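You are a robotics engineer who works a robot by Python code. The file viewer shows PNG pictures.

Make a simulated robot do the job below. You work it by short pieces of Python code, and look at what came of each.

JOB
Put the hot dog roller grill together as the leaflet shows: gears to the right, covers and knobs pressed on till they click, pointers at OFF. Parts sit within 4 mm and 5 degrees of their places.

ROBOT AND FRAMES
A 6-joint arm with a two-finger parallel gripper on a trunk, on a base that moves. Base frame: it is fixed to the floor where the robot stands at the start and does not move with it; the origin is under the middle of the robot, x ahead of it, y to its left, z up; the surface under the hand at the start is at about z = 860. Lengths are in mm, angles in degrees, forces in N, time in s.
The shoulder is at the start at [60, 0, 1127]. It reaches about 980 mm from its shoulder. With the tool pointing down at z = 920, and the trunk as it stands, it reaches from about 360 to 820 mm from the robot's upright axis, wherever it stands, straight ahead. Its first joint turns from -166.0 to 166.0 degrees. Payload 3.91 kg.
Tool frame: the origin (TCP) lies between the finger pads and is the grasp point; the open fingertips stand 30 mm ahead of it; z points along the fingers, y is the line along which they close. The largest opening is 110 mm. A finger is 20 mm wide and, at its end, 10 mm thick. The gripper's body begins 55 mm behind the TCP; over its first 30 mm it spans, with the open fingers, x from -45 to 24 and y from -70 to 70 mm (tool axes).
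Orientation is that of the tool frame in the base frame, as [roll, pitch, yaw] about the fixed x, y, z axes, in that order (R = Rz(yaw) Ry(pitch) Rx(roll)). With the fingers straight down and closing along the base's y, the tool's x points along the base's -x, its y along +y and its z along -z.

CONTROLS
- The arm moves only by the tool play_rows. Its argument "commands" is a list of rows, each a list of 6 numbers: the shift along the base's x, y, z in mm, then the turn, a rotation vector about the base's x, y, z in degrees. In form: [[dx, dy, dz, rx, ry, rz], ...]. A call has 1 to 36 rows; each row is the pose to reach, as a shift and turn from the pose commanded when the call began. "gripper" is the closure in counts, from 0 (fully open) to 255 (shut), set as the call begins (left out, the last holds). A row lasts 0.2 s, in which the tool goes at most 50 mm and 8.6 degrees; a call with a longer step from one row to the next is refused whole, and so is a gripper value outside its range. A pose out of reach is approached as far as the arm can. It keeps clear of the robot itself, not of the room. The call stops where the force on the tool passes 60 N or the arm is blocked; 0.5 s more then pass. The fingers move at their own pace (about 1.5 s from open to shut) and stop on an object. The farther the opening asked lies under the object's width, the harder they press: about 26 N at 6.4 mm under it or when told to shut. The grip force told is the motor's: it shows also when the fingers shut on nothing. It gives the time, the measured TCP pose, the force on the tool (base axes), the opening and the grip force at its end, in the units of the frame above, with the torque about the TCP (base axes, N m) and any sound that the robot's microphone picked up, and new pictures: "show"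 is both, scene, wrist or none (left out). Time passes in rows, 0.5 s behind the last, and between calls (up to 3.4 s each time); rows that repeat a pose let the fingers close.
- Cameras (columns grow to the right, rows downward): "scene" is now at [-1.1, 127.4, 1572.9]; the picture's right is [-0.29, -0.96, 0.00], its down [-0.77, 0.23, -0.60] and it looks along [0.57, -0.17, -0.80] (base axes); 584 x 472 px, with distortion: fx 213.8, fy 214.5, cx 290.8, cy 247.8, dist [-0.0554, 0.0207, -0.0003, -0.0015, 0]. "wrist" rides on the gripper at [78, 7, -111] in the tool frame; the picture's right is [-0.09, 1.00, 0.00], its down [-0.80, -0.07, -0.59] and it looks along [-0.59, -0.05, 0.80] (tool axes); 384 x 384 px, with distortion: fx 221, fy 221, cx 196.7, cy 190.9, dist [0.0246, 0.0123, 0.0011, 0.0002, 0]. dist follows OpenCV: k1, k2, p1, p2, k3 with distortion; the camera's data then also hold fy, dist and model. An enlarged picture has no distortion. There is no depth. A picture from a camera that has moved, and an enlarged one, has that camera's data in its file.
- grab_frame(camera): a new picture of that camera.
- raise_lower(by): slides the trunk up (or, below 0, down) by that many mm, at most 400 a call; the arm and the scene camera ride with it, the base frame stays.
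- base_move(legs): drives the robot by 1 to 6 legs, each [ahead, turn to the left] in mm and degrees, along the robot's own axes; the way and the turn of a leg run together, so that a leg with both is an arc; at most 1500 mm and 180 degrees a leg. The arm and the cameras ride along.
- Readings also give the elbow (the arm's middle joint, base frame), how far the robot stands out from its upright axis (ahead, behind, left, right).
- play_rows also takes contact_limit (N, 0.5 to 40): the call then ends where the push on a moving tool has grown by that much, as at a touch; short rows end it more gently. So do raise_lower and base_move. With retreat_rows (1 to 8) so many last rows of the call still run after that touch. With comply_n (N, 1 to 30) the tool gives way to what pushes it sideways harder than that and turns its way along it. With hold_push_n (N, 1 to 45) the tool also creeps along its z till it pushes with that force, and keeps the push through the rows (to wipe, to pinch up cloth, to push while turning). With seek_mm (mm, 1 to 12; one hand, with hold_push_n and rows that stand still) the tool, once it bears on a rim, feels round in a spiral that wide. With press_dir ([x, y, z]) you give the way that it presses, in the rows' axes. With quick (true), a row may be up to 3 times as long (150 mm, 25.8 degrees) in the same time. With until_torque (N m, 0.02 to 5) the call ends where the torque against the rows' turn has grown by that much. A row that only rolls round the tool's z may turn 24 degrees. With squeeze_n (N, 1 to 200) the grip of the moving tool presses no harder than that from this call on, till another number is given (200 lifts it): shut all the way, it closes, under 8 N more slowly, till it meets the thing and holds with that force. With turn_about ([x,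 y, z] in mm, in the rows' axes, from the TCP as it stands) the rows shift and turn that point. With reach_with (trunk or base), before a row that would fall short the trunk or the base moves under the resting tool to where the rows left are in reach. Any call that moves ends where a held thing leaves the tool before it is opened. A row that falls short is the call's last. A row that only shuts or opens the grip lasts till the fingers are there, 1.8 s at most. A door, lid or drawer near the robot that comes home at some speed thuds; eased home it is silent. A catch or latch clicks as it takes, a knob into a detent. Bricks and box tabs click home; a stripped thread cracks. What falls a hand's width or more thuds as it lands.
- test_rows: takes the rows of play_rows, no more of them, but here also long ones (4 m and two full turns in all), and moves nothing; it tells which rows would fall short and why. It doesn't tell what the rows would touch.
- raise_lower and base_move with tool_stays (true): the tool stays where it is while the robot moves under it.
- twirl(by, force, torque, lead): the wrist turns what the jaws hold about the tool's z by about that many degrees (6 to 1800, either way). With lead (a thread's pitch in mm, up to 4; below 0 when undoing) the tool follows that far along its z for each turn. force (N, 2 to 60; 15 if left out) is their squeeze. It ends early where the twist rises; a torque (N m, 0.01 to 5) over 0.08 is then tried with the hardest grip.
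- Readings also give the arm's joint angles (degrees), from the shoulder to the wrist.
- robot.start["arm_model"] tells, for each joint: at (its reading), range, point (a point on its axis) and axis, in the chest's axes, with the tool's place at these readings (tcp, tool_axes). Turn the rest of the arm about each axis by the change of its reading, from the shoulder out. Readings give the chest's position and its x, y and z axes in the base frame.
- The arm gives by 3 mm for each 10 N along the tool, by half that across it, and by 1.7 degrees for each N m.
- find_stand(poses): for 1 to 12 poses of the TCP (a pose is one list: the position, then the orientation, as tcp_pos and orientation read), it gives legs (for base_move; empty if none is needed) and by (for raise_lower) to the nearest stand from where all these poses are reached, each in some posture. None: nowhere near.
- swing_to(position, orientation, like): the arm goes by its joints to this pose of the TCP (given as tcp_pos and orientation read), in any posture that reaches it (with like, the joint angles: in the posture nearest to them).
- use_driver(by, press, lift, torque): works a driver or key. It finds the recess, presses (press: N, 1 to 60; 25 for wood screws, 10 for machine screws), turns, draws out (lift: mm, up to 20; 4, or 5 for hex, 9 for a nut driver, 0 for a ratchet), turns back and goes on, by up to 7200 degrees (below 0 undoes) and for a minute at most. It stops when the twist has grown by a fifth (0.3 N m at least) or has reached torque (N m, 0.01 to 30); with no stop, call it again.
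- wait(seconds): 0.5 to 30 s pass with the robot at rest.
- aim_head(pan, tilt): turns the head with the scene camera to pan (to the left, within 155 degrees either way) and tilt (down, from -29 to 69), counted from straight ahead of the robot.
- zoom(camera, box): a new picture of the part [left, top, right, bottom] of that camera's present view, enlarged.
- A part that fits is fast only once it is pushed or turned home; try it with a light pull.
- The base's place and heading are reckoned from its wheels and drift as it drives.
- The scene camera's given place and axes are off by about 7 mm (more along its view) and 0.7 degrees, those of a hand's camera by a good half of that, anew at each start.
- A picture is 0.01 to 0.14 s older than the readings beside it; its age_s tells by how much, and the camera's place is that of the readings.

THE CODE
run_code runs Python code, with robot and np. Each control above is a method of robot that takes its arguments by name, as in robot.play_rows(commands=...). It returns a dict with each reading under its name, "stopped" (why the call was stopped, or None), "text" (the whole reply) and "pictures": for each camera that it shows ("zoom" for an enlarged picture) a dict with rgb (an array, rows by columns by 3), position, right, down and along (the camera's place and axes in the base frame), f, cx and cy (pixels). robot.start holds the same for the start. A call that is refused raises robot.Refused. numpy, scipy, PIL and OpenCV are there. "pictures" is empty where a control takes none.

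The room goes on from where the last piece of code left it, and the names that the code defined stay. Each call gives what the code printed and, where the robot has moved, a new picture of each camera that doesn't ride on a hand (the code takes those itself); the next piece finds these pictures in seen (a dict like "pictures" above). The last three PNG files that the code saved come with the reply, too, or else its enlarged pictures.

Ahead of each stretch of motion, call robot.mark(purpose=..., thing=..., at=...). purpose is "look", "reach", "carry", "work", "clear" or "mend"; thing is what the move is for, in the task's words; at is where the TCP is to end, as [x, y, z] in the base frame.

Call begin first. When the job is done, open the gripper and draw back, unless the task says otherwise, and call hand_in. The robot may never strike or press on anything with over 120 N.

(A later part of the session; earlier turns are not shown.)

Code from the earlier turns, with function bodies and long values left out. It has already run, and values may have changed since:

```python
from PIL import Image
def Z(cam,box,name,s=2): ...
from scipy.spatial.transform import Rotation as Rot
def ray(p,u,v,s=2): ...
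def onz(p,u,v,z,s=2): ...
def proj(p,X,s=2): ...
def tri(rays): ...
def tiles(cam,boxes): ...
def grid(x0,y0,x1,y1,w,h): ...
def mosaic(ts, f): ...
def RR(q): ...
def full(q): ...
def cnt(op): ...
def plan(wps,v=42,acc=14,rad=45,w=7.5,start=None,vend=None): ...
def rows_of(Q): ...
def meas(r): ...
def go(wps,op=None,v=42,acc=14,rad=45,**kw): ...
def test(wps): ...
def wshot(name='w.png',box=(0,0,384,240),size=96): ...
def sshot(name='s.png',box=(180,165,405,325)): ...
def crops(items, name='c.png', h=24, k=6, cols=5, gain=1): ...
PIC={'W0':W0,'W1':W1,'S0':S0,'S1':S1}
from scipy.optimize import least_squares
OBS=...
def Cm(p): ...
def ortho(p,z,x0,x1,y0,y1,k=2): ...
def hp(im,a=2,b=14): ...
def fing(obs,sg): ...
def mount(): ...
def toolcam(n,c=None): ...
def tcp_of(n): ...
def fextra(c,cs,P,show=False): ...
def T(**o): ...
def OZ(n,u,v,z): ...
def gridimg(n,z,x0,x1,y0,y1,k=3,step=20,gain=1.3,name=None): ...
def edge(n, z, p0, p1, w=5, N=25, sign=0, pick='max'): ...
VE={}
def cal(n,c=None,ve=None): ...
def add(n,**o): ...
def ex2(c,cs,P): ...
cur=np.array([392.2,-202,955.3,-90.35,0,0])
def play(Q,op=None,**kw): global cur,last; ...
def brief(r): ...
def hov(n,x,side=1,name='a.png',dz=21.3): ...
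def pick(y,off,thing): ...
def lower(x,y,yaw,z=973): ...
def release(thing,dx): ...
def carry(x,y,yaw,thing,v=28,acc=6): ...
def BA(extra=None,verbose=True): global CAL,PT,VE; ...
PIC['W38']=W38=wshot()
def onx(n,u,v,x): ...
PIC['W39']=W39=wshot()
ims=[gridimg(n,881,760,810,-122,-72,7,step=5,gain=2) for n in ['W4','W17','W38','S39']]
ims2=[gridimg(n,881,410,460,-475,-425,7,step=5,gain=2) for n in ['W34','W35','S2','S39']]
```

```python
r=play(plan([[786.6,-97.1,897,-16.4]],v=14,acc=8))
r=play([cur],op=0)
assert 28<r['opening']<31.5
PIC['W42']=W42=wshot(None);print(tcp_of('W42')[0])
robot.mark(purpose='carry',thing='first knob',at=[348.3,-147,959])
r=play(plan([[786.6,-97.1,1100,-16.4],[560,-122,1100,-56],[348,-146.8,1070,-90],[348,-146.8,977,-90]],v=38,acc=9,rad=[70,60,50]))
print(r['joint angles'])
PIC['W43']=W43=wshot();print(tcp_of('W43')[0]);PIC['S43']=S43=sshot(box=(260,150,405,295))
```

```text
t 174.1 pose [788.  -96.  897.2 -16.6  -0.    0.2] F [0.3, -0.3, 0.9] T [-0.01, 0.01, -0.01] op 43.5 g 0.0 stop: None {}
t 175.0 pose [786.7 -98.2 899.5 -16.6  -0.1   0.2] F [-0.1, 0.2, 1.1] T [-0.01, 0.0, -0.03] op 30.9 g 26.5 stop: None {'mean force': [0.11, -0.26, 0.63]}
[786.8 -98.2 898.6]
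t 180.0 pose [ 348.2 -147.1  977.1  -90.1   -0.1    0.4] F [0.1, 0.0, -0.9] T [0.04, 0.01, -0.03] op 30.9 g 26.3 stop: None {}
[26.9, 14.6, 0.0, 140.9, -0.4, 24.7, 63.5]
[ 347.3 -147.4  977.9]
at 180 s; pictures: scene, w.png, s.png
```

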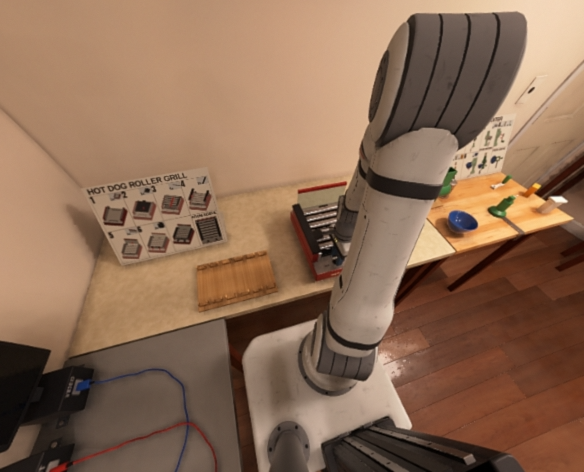

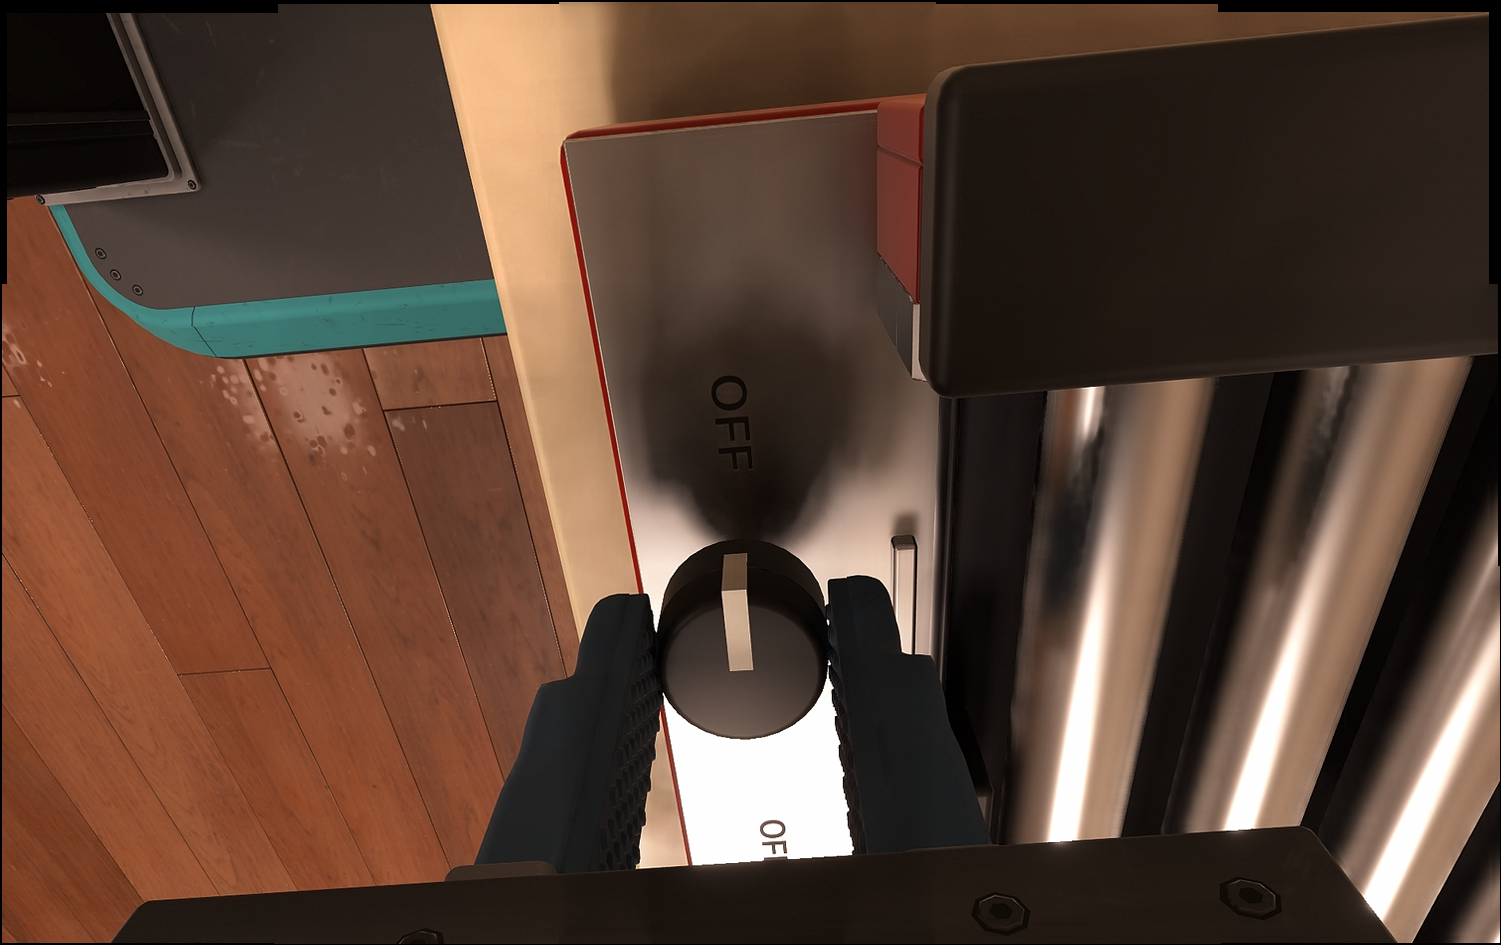

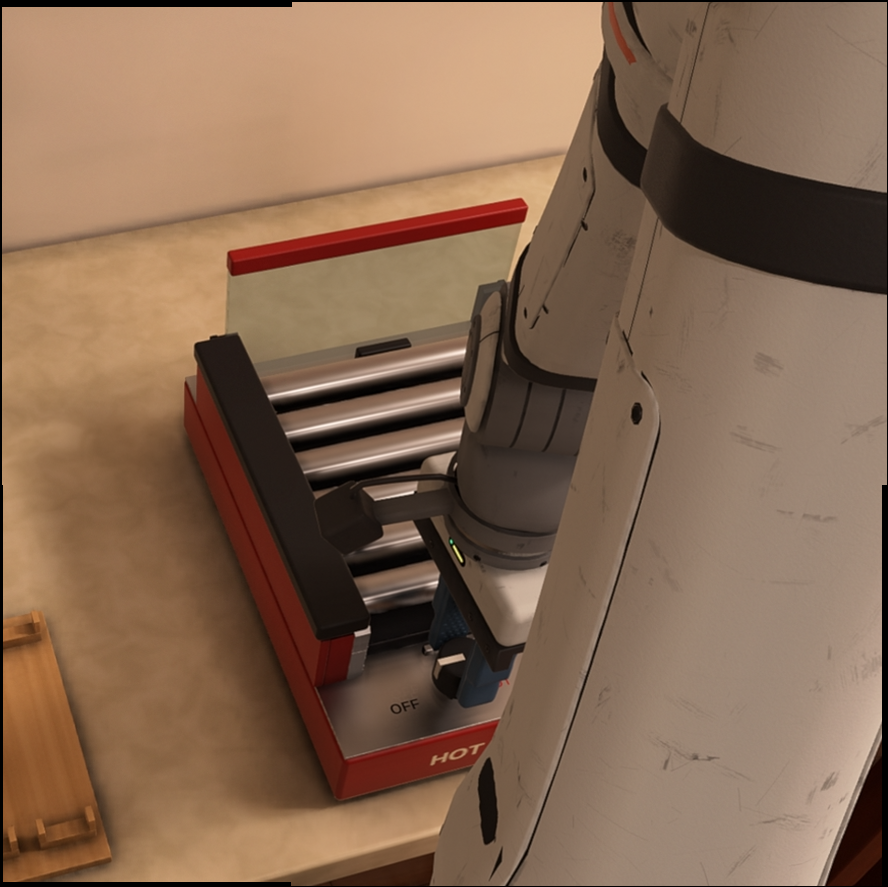

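```python
crops([(W43,728.5,392,'O1'),(W43,772.5,829,'O2'),(W43,566,142,'dFL'),(W43,741.5,670,'c'),(W43,735,589.5,'t'),(W43,735.5,554,'b'),(W42,741.5,670,'c42'),(W42,735,589.5,'t42')],'a.png',cols=4,gain=1.8)
def pnp(n,obs):
    def res(e):
        q=cal(n,None,{n:e})
        return np.r_[np.ravel([proj(q,PT[k],1)[0]-uv for k,uv in obs.items()])/.7,e/np.array([.7,.7,.7,.1,.1,.1])]
    s=least_squares(res,np.zeros(6));VE[n]=s.x;print('pnp',s.x.round(2).tolist(),s.fun[:-6])
def toolpose(n):
    q=cal(n);tc=toolcam(n);R=np.stack([q['right'],q['down'],q['along']],1)@np.stack([tc['right'],tc['down'],tc['along']],0)
    return q['position']-R@tc['position'],R
pnp('W43',{'O1':(728.5,392),'O2':(772.5,829),'deckFL':(566,142)})
t,R=toolpose('W43');tc=toolcam('W43');print(t,Rot.from_matrix(R).as_euler('xyz',degrees=True).round(2).tolist())
for z in (15.5,16.5,17.5):
    c=onz(tc,741.5,670,z,1);p=onz(tc,735,589.5,z,1);d=R@(p-c)
    print(z,c,p,'base',t+R@(c+[0,0,20]),np.degrees(np.arctan2(d[1],d[0])),np.linalg.norm(d),onz(tc,745,739,z+1.5,1),onz(tc,742,539,z+21.5,1))
print(PT['shaftL'])
```

```text
pnp [0.61, -0.27, -0.17, 0.09, 0.1, -0.11] [ 2.1  0.1  0.2 -0.8 -1.8  0.3]
[ 348.2 -147.   977.7] [-179.65, -0.12, 90.04]
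15.5 [ 0.6  0.1 15.5] [15.9  0.5 15.5] base [ 348.1 -146.3  942.2] 88.56986504425265 15.283817138177048 [-15.2  -0.8  17. ] [15.3  1.4 37. ]
16.5 [-0.   0.  16.5] [15.4  0.4 16.5] base [ 348.  -147.   941.2] 88.56986504425265 15.400954368212844 [-15.9  -0.9  18. ] [14.9  1.3 38. ]
17.5 [-0.6 -0.1 17.5] [14.9  0.3 17.5] base [ 347.9 -147.6  940.2] 88.56986504425264 15.51809159824863 [-16.6  -0.9  19. ] [14.4  1.3 39. ]
[ 348.4 -147.3  930.8]
at 180 s; pictures: a.png
```

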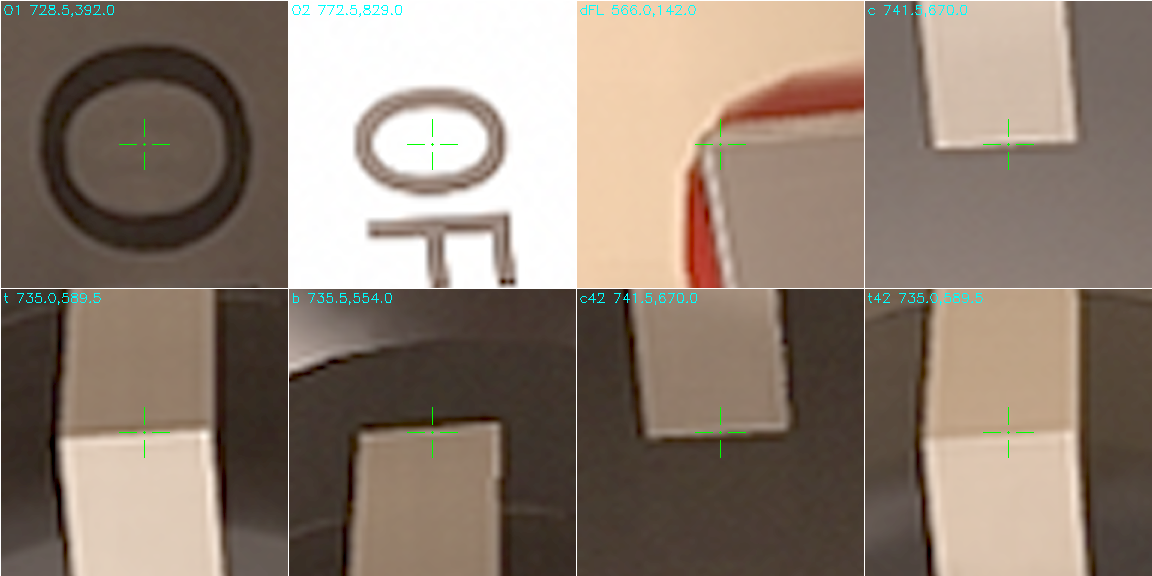

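```python
print(proj(tc,[[15.4,0.2,16.5],[15.4,0.2,31]],1))
robot.mark(purpose='work',thing='first knob (press on)',at=[348.3,-147,959])
r=play(plan([[348.1,-147.0,974,-89.4],[348.1,-147.0,952,-89.4]],v=2.5,acc=2,rad=2),contact_limit=12);print(cur)
PIC['W44']=W44=wshot();print(tcp_of('W44')[0]);Z('scene',[305,240,355,285],'s.png',1.6);
```

```text
[[733.7 589.4]
 [735.1 552.6]]
t 183.0 pose [ 349.2 -146.2  958.1  -89.5   -0.1    0.4] F [0.4, 0.0, 1.7] T [0.02, 0.0, 0.04] op 30.9 g 26.3 stop: stopped in row 12: the force on the tool changed by as much as was asked; the commanded pose now lies on the row's line, as far along as the tool got {'heard': 'snap'}
[ 348.1 -147.   958.1  -89.4    0.     0. ]
[ 349.1 -146.2  958.3]
at 183 s; pictures: scene, w.png, s.png
```

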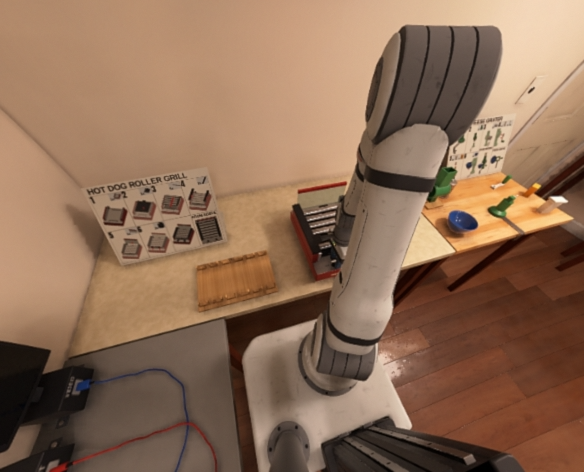

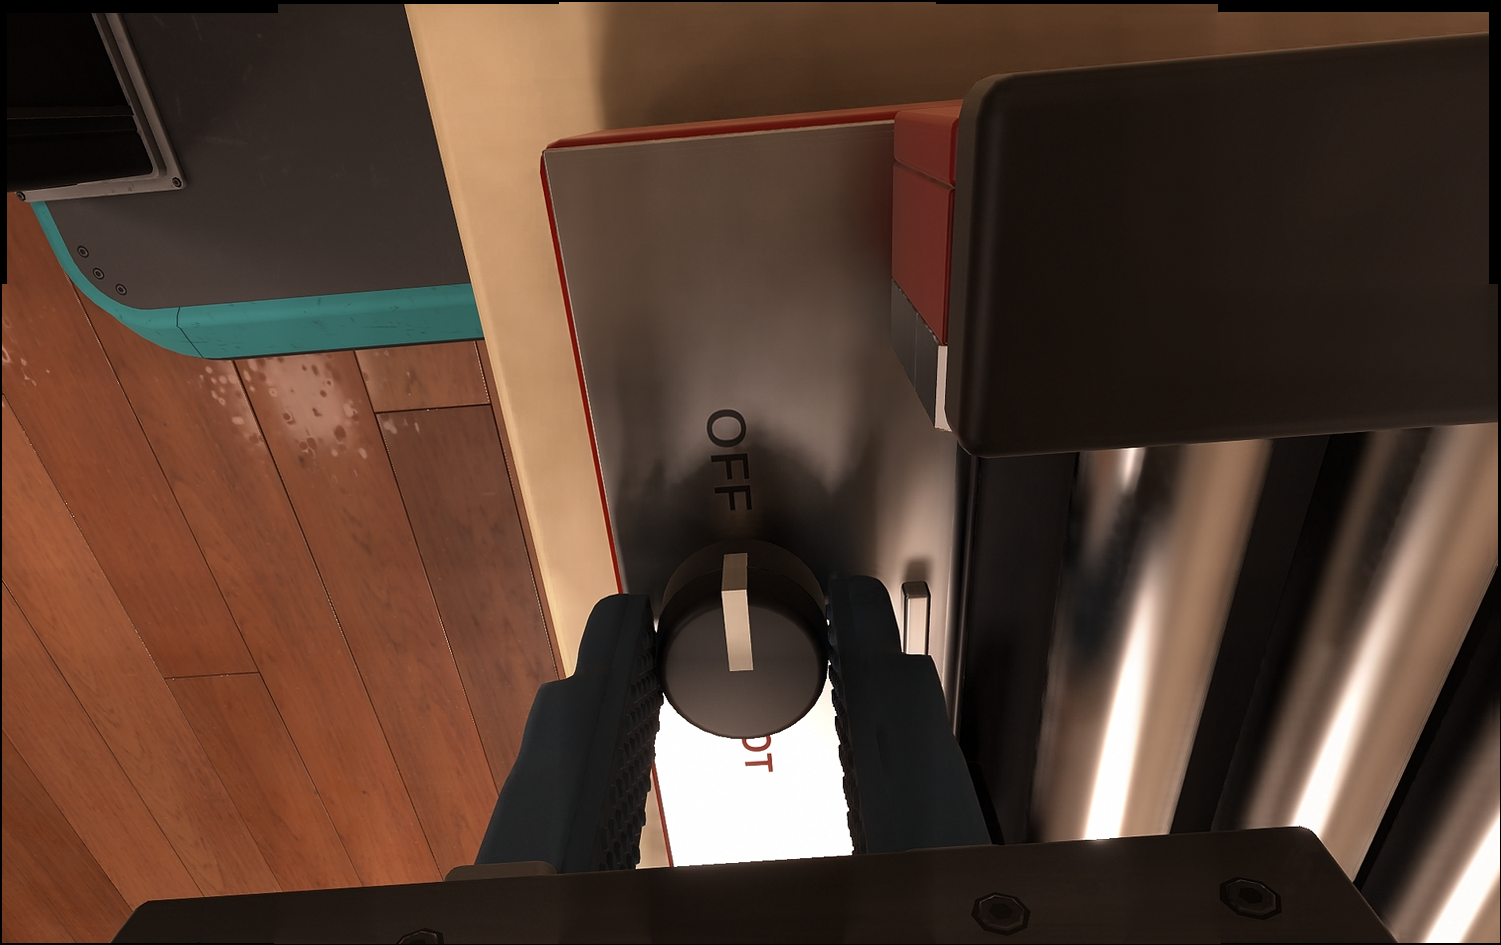

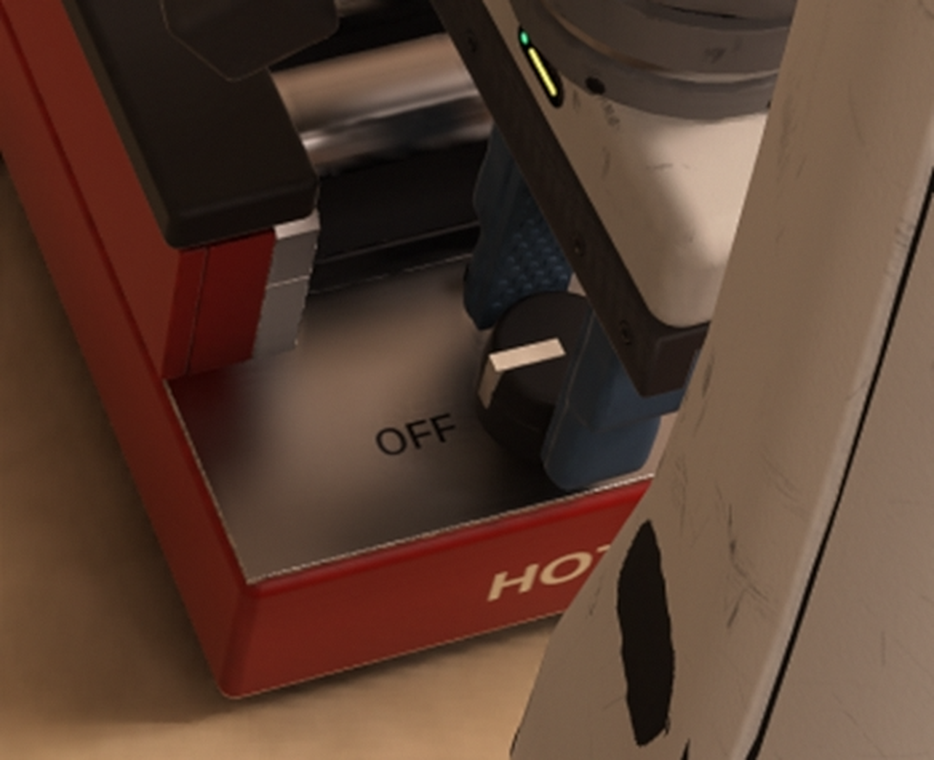

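```python
robot.mark(purpose='work',thing='first knob (light pull)',at=[348.3,-147,959])
q=cur+[0,0,2,0,0,0];r=play([cur+[0,0,1,0,0,0],q,q])
assert r['ft_force'][2]<-2.5
robot.mark(purpose='clear',thing='first knob',at=[348.3,-147,1030])
r=play([cur],op=42)
robot.mark(purpose='reach',thing='second knob',at=[435,-449,898])
r=play(plan([[cur[0],cur[1],1035,cur[3]],[434.5,-448.7,1035,8],[434.5,-448.7,925,8]],v=38,acc=10,rad=[35,40]))
PIC['W45']=W45=wshot();print(tcp_of('W45')[0]);PIC['S45']=S45=sshot(box=(260,150,405,295))
gridimg('W45',881.5,410,460,-475,-425,12,step=5,gain=2,name='a.png');
```

```text
t 183.7 pose [ 349.1 -146.3  958.1  -89.5   -0.     0.4] F [0.8, 3.1, -5.5] T [0.04, -0.07, 0.0] op 30.9 g 26.1 stop: None {}
t 184.7 pose [ 349.2 -146.2  957.9  -89.5   -0.1    0.4] F [0.2, -0.8, -0.2] T [-0.01, -0.03, 0.01] op 42.0 g 0.1 stop: None {'mean force': [-0.15, 0.01, 0.38]}
t 189.3 pose [ 436.6 -449.9  925.     7.8    0.1   -0.1] F [-0.8, 0.7, -0.1] T [0.04, -0.02, -0.02] op 42.0 g 0.1 stop: None {}
[ 433.5 -449.6  925.1]
at 189 s; pictures: scene, w.png, s.png, a.png
```

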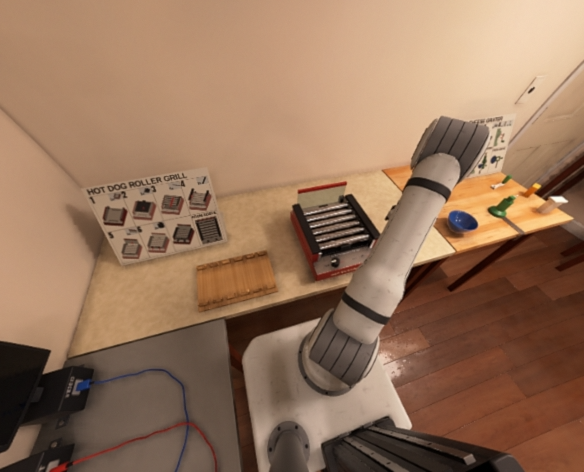

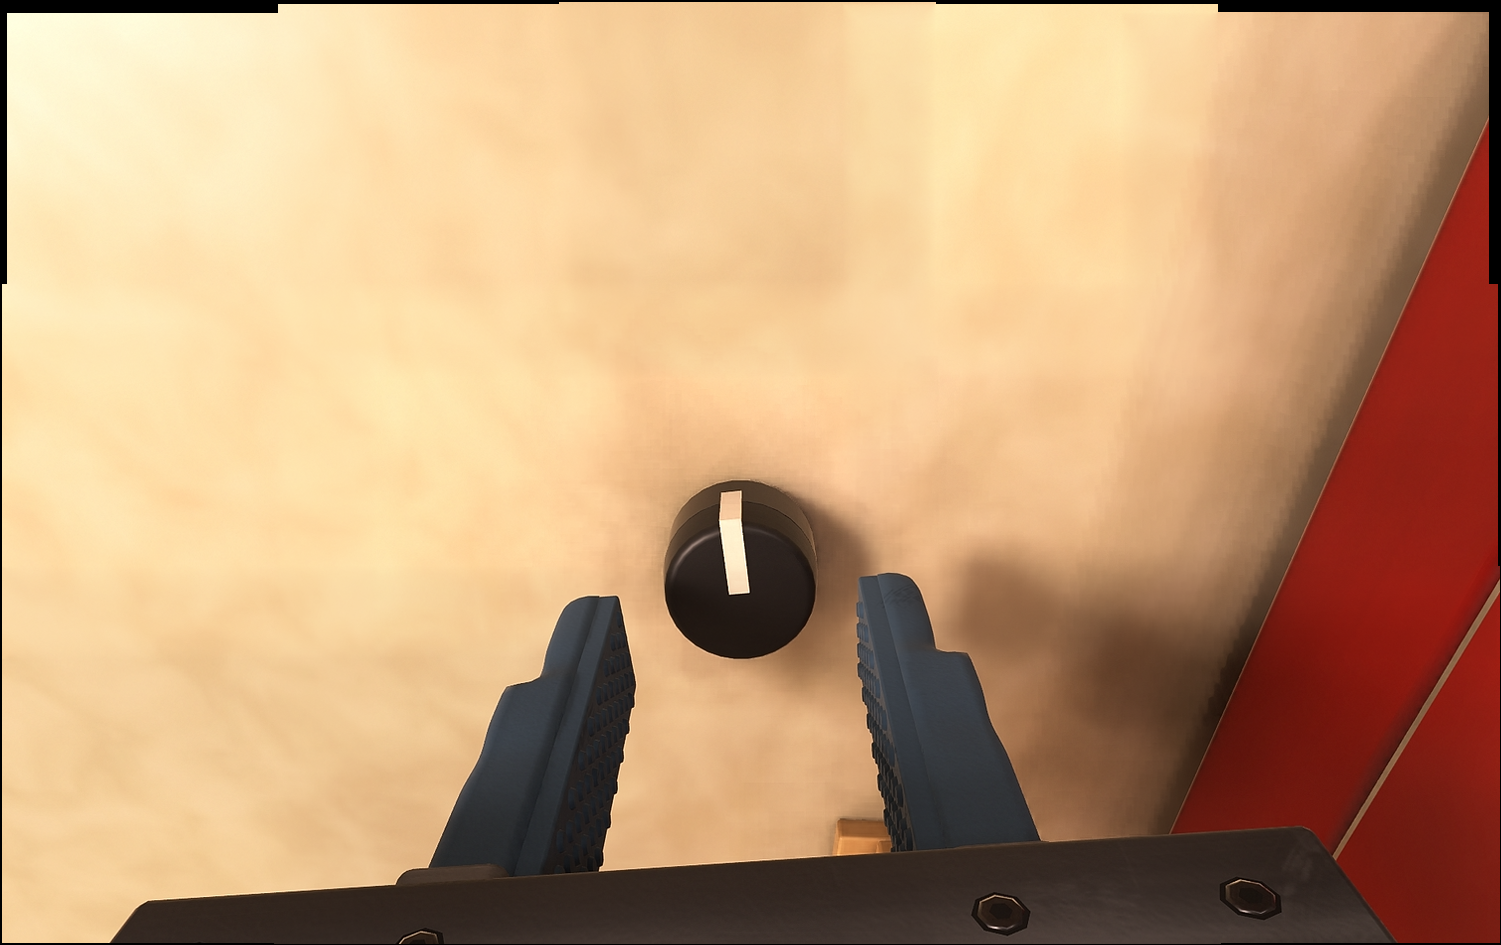

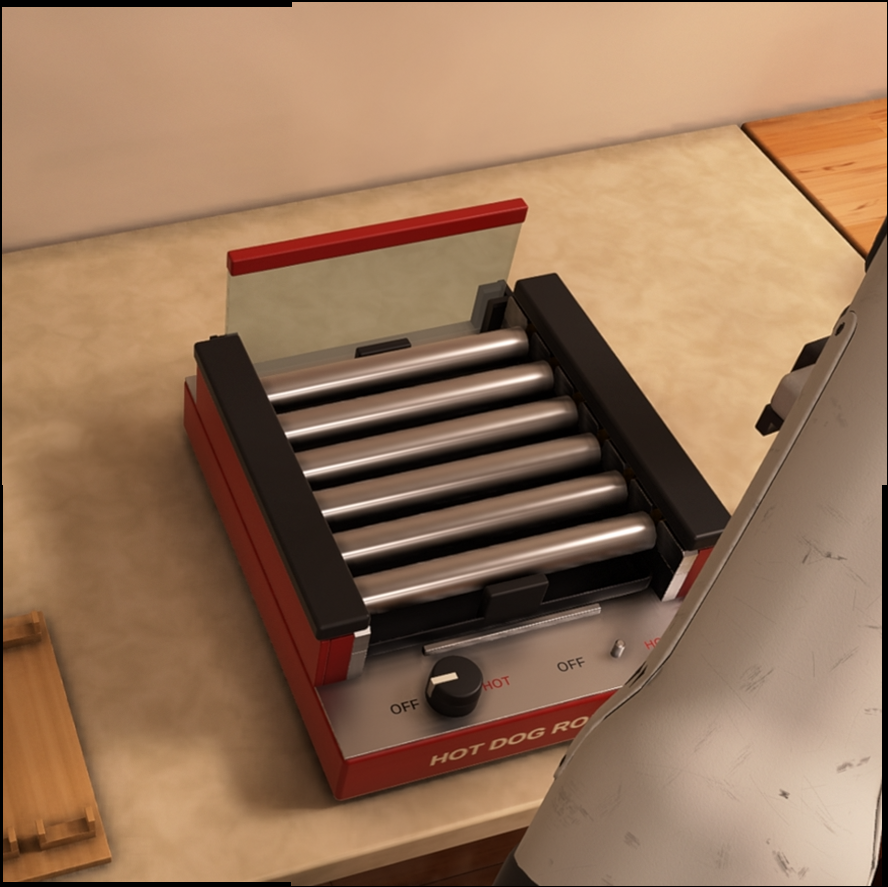

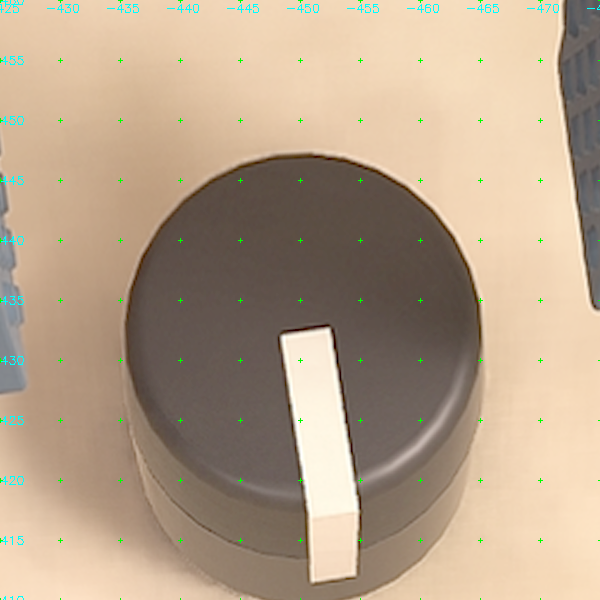

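```python
r=play(plan([[433.5,-449.4,898,8.8]],v=14,acc=8))
r=play([cur],op=0)
assert 28<r['opening']<32
PIC['W46']=W46=wshot(None);print(tcp_of('W46')[0])
robot.mark(purpose='carry',thing='second knob',at=[348.4,-257,958])
r=play(plan([[433.5,-449.4,1045,8.8],[348,-256.9,1045,-89.7],[348,-256.9,977,-89.7]],v=36,acc=9,rad=[30,28]))
PIC['W47']=W47=wshot();print(tcp_of('W47')[0])
```

```text
t 190.5 pose [ 433.8 -451.2  898.1    8.7    0.1   -0.2] F [-0.5, -0.1, 0.2] T [0.0, 0.02, 0.04] op 42.0 g 0.1 stop: None {}
t 191.2 pose [ 432.8 -450.1  899.2    8.7    0.    -0.2] F [0.2, -0.6, 0.8] T [0.0, 0.0, -0.01] op 31.0 g 26.0 stop: None {'mean force': [-0.02, 0.14, 0.02]}
[ 432.9 -450.2  898.3]
t 196.1 pose [ 347.5 -256.8  977.1  -89.8    0.2   -0.1] F [-0.6, -0.1, 0.4] T [0.03, -0.02, 0.01] op 31.0 g 26.0 stop: None {}
[ 346.6 -257.1  976.1]
at 196 s; pictures: scene, w.png
```

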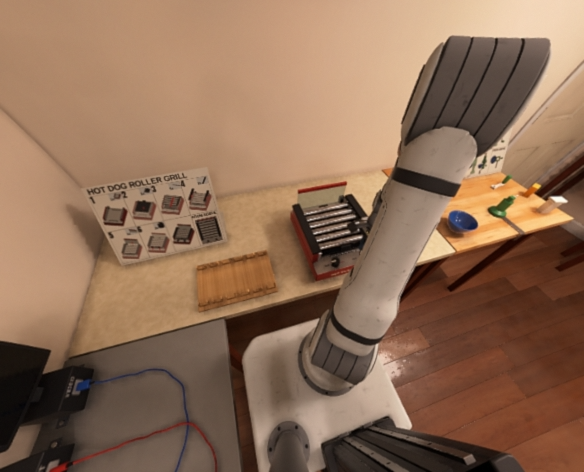

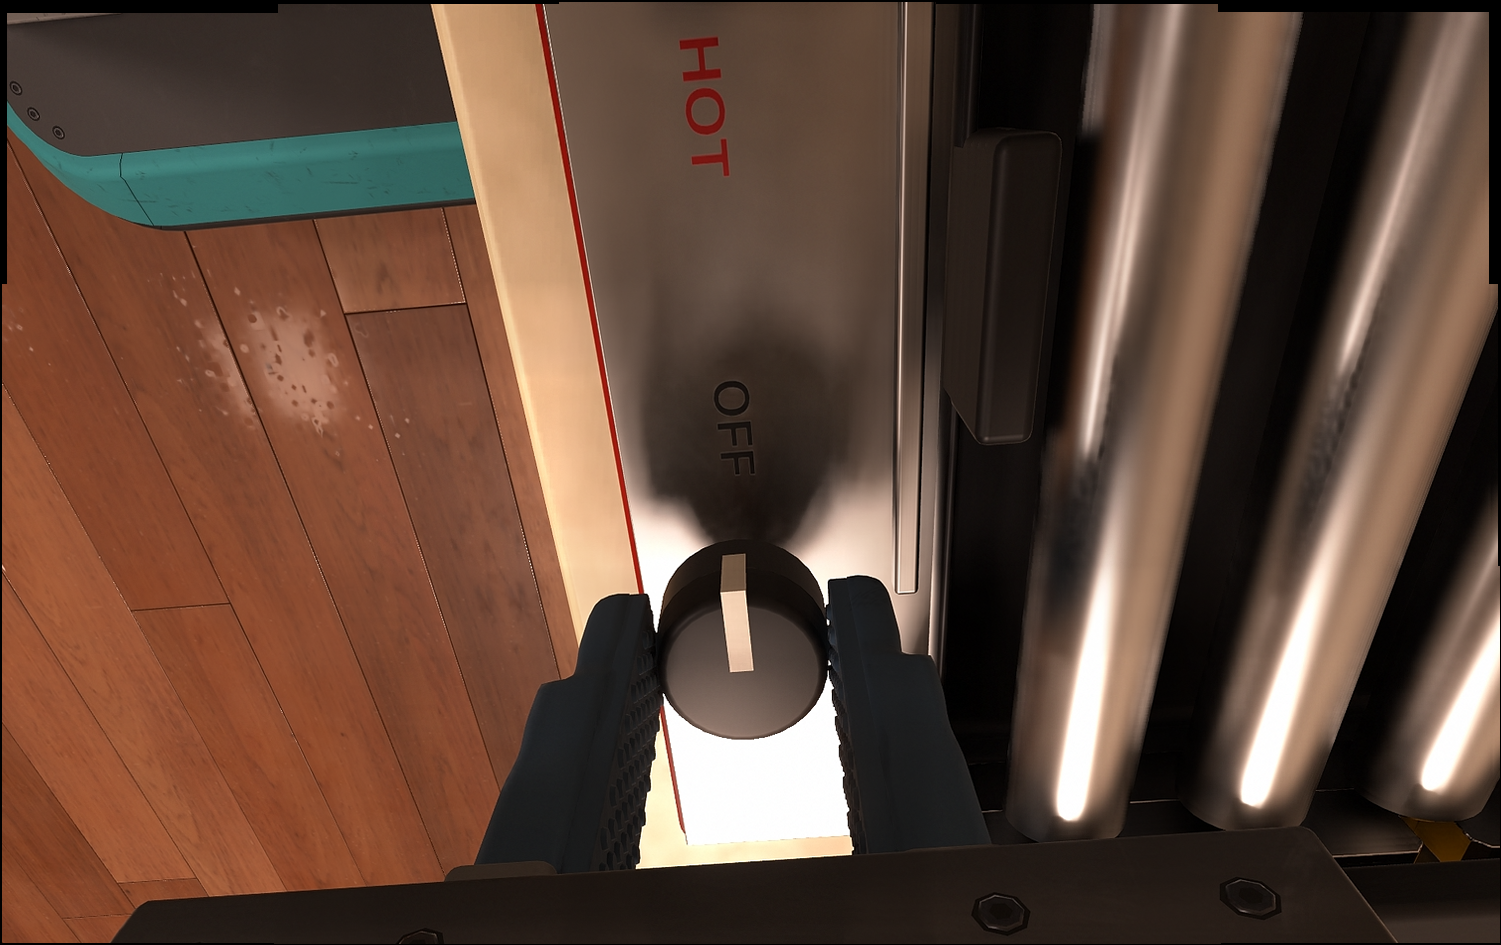

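```python
crops([(W47,731.5,398,'O2'),(W47,705.5,110.5,'H1'),(W47,741.5,671,'c'),(W47,733,591,'t')],'a.png',cols=4,gain=1.8)
pnp('W47',{'O2':(731.5,398),'H1':(705.5,110.5)})
t,R=toolpose('W47');tc=toolcam('W47');print(t,Rot.from_matrix(R).as_euler('xyz',degrees=True).round(2).tolist())
c=onz(tc,741.5,671,16.5,1);p=onz(tc,733,591,16.5,1);d=R@(p-c)
print(c,t+R@(c+[0,0,20]),np.degrees(np.arctan2(d[1],d[0])),PT['shaftR'])
```

```text
pnp [0.76, -0.7, -0.09, 0.04, 0.06, -0.01] [ 0.8 -0.4 -0.5  0.2]
[ 347.6 -256.5  975.7] [179.93, -0.29, 90.22]
[-0.2 -0.  16.5] [ 347.6 -256.5  939.2] 89.99195629773888 [ 348.5 -257.   930.6]
at 196 s; pictures: a.png
```

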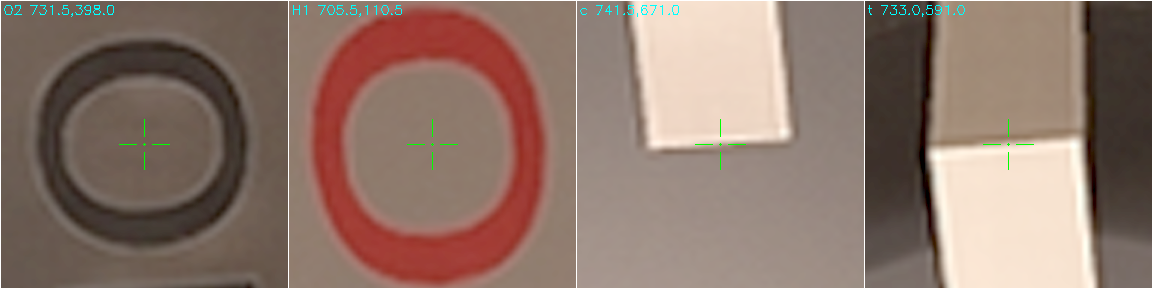

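```python
robot.mark(purpose='work',thing='second knob (press on)',at=[348.5,-257,958])
r=play(plan([[348.6,-257.2,974,-89.7],[348.6,-257.2,952,-89.7]],v=2.5,acc=2,rad=2),contact_limit=12);print(cur)
PIC['W48']=W48=wshot();print(tcp_of('W48')[0])
```

```text
t 199.0 pose [ 347.1 -256.2  957.7  -89.8    0.     0. ] F [-1.7, 2.8, 1.8] T [0.05, -0.1, -0.01] op 31.0 g 26.3 stop: stopped in row 12: the force on the tool changed by as much as was asked; the commanded pose now lies on the row's line, as far along as the tool got {'heard': 'snap'}
[ 348.6 -257.2  957.7  -89.7    0.     0. ]
[ 348.5 -257.2  957.9]
at 199 s; pictures: scene, w.png
```

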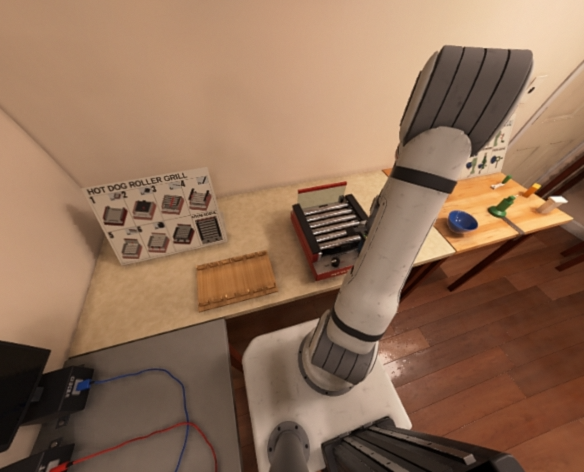

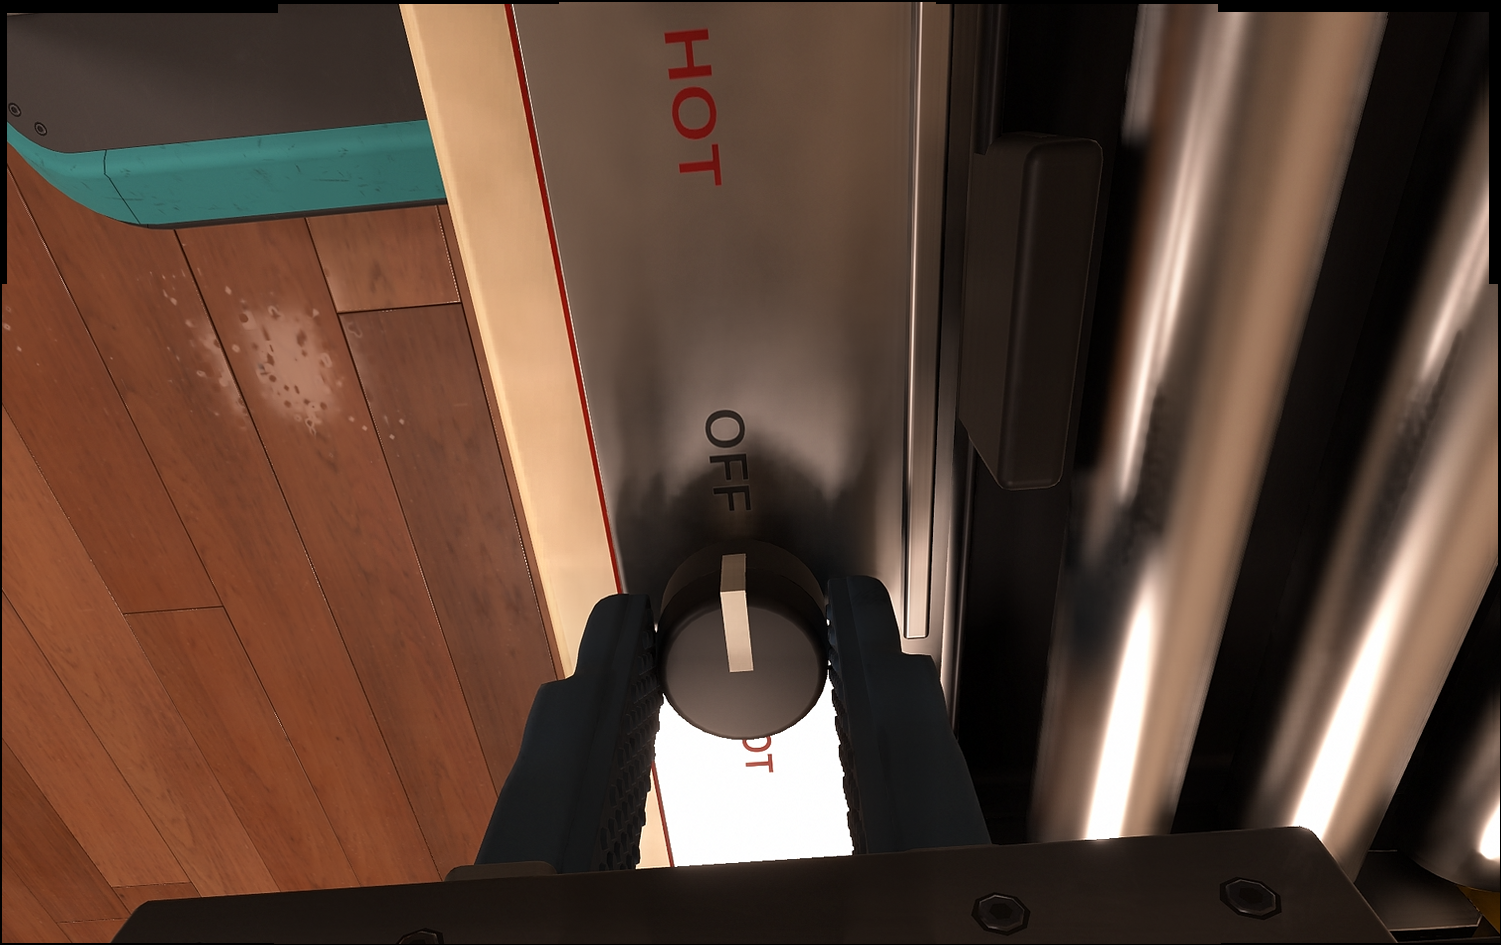

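```python
robot.mark(purpose='work',thing='second knob (light pull)',at=[348.5,-257,958])
q=cur+[0,0,2,0,0,0];r=play([cur+[0,0,1,0,0,0],q,q])
assert r['ft_force'][2]<-2.5
robot.mark(purpose='clear',thing='second knob',at=[400,-135,1210])
r=play([cur],op=42)
r=play(plan([[cur[0],cur[1],1020,cur[3]]],v=30,acc=12))
r=play(plan([[400,-135,1210,-89.7]],v=40,acc=12),op=110)
PIC['W49']=W49=wshot();PIC['S49']=S49=sshot(box=(180,150,405,320))
```

```text
t 199.7 pose [ 347.1 -256.2  957.7  -89.8    0.     0. ] F [-0.9, 1.9, -4.8] T [0.07, -0.1, -0.05] op 31.0 g 26.5 stop: None {}
t 200.9 pose [ 347.2 -256.1  957.6  -89.8   -0.1   -0. ] F [-0.7, -0.7, -0.6] T [0.0, 0.03, 0.02] op 42.1 g 0.0 stop: None {'mean force': [-0.12, 0.01, 0.31]}
t 202.3 pose [ 349.9 -258.  1019.7  -89.8   -0.1   -0. ] F [1.0, 1.0, 0.0] T [-0.01, -0.03, -0.01] op 42.1 g 0.0 stop: None {}
t 204.5 pose [ 400.5 -135.3 1210.2  -89.8   -0.2    0.1] F [-0.3, 0.8, -0.1] T [0.0, -0.01, -0.01] op 109.7 g 0.0 stop: None {}
at 205 s; pictures: scene, w.png, s.png
```

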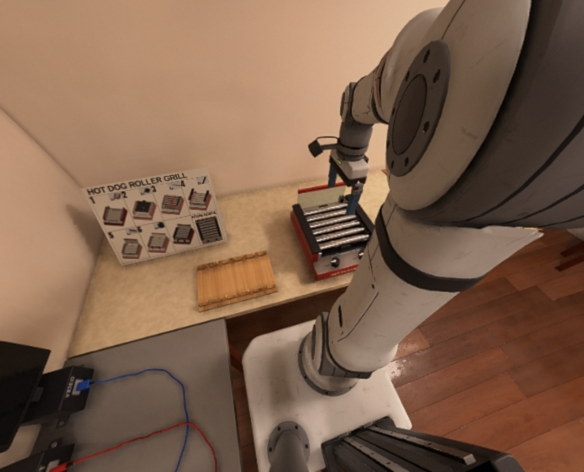

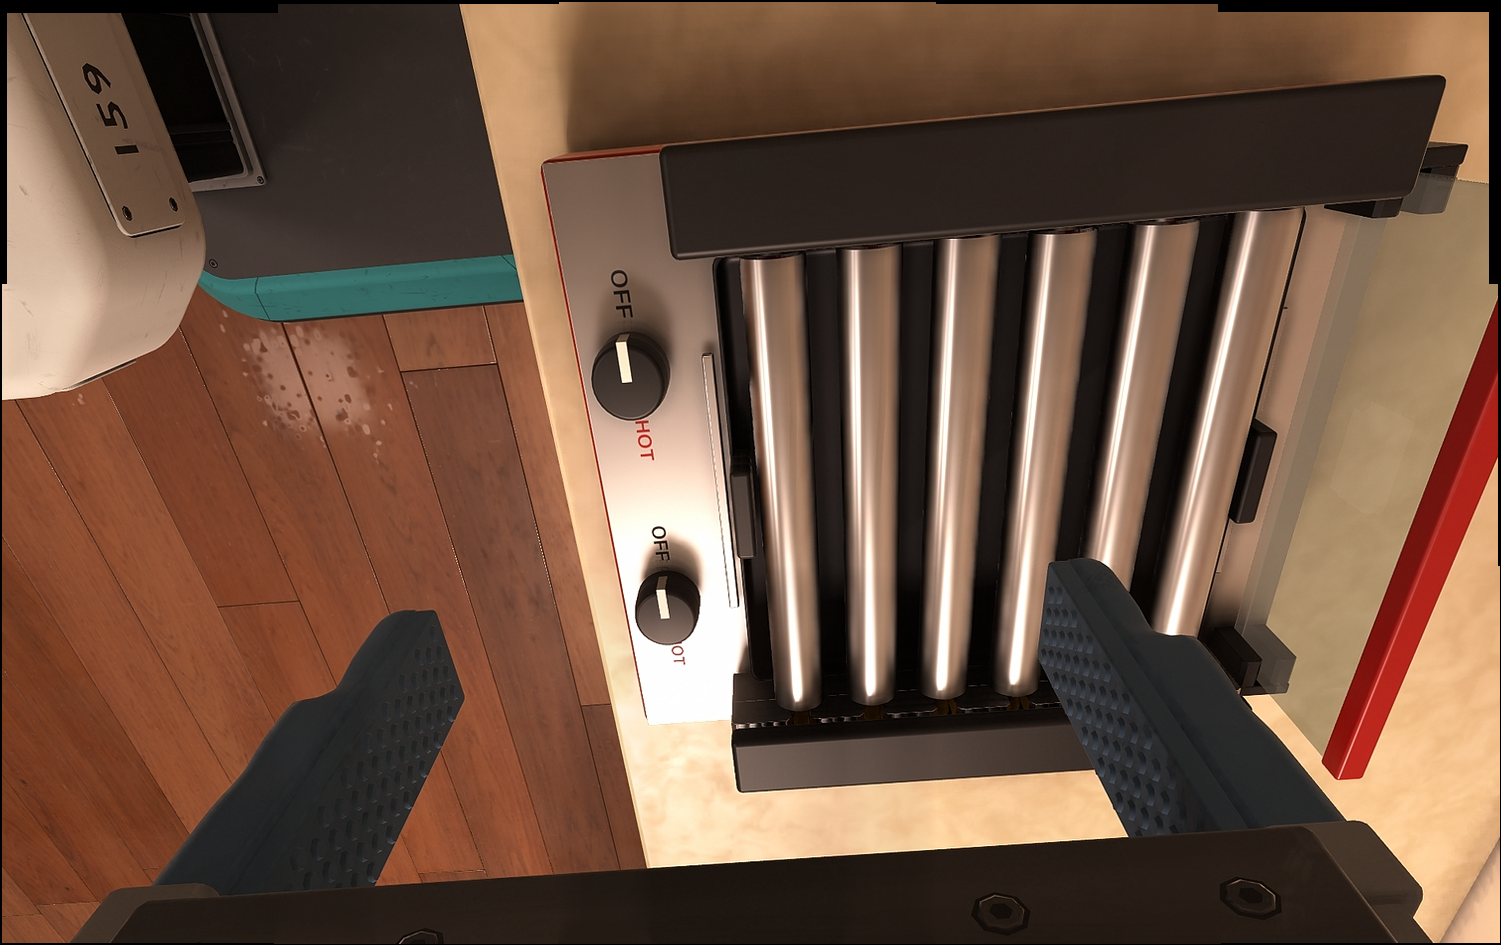

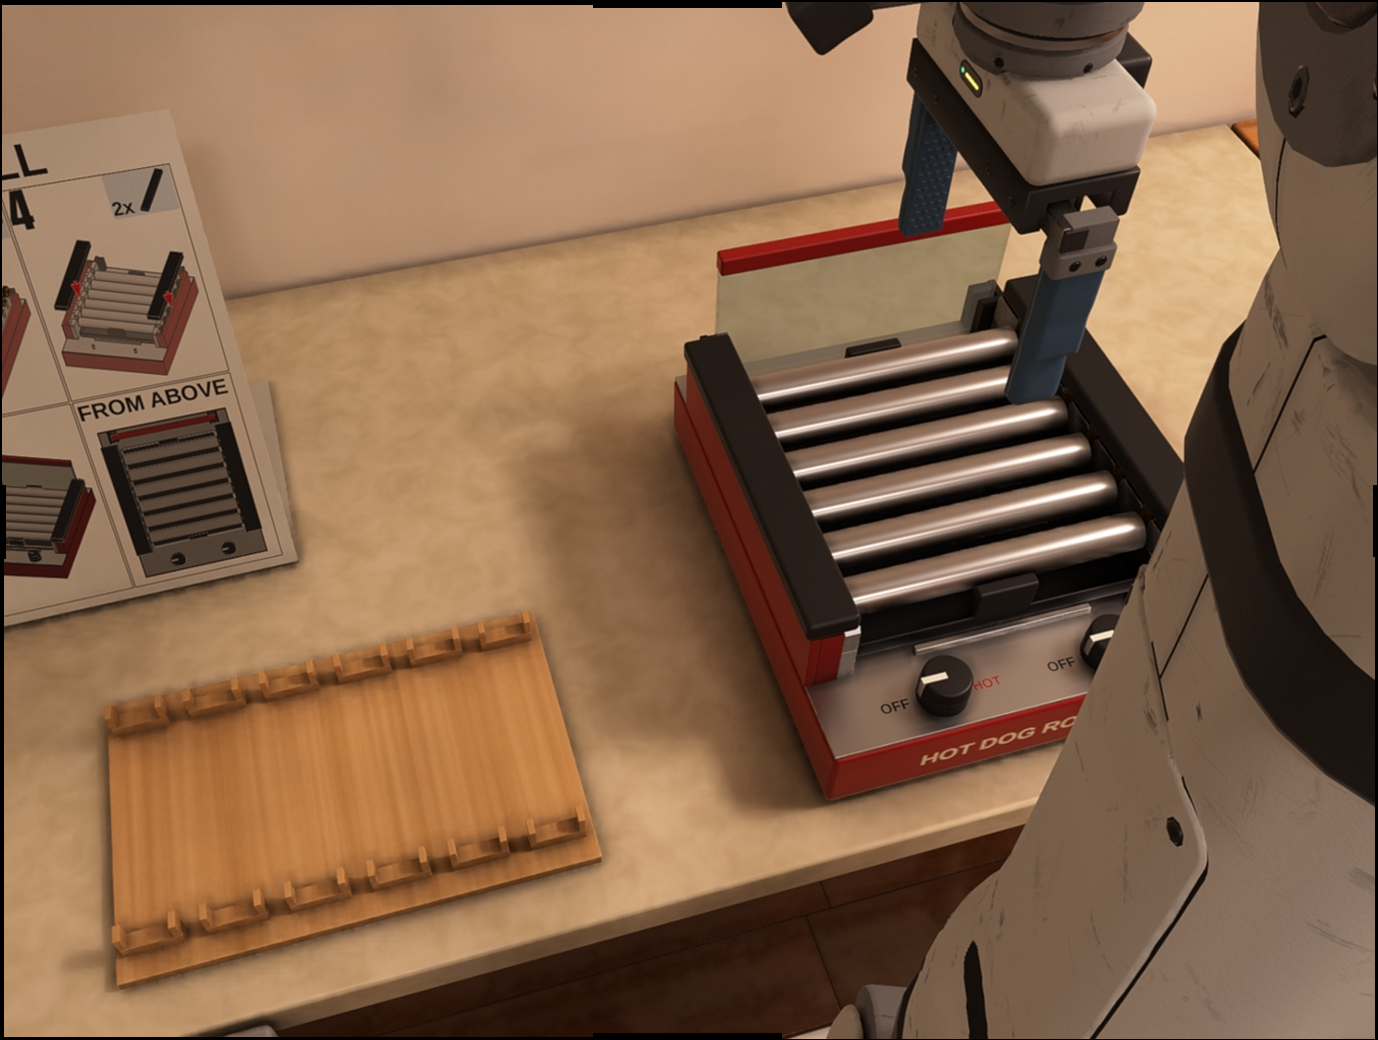

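```python
pnp('W49',{'O1':(619,279.5),'O2':(658.5,532.5),'H1':(645,442),'deckFL':(543.5,163)})
ims=[gridimg('W49',941.7,325,372,y-24,y+24,7,step=5,gain=1.8) for y in (-147,-257)]
a=gridimg('W49',980,360,660,-350,-55,2.3,step=20,gain=1.8)
b=gridimg('W49',952.5,360,660,-350,-55,2.3,step=20,gain=1.8)
Image.fromarray(np.hstack(ims)).save('a.png');Image.fromarray(np.hstack([a,b])).save('b.png')
print('guard right top',T(W49=(1350,778),S45=(524,201.5)),'left top',OZ('S45',229,255,1029.5),OZ('S45',524,201.5,1029.5))
print('cover L front',T(W49=(676,258),S45=(367,614)),'rear',T(W49=(1445,77),S45=(195.5,341.5)))
print('cover R front',T(W49=(739,791),S41=(740,652)),'rear',OZ('S45',555,274,980))
print('tabs',OZ('W49',739,475,953.5),OZ('W49',745,557,953.5),OZ('W49',1266,432,953.5),OZ('W49',1244,522,953.5))
Z('scene',[112,232,176,268],'c.png',2);
```

```text
pnp [0.07, -0.44, 0.39, 0.06, 0.08, -0.09] [ 1.  -1.7  0.7 -0.5 -0.1 -0.6 -1.4  2.2]
guard right top (array([ 644.7, -309. , 1031.4]), [0.1, 0.1]) left top [ 647.3  -97.6 1029.5] [ 647.1 -310.7 1029.5]
cover L front (array([378.2, -97.6, 981.2]), [0.5, 0.5]) rear (array([621.6, -67. , 984.2]), [0.5, 0.5])
cover R front (array([ 377.7, -335.8,  980.1]), [0.2, 0.2]) rear [ 623.7 -335.6  980. ]
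tabs [ 391.4 -184.4  953.5] [ 390.6 -222.   953.5] [ 612.1 -183.4  953.5] [ 612.8 -222.8  953.5]
at 205 s; pictures: a.png, b.png, c.png
```

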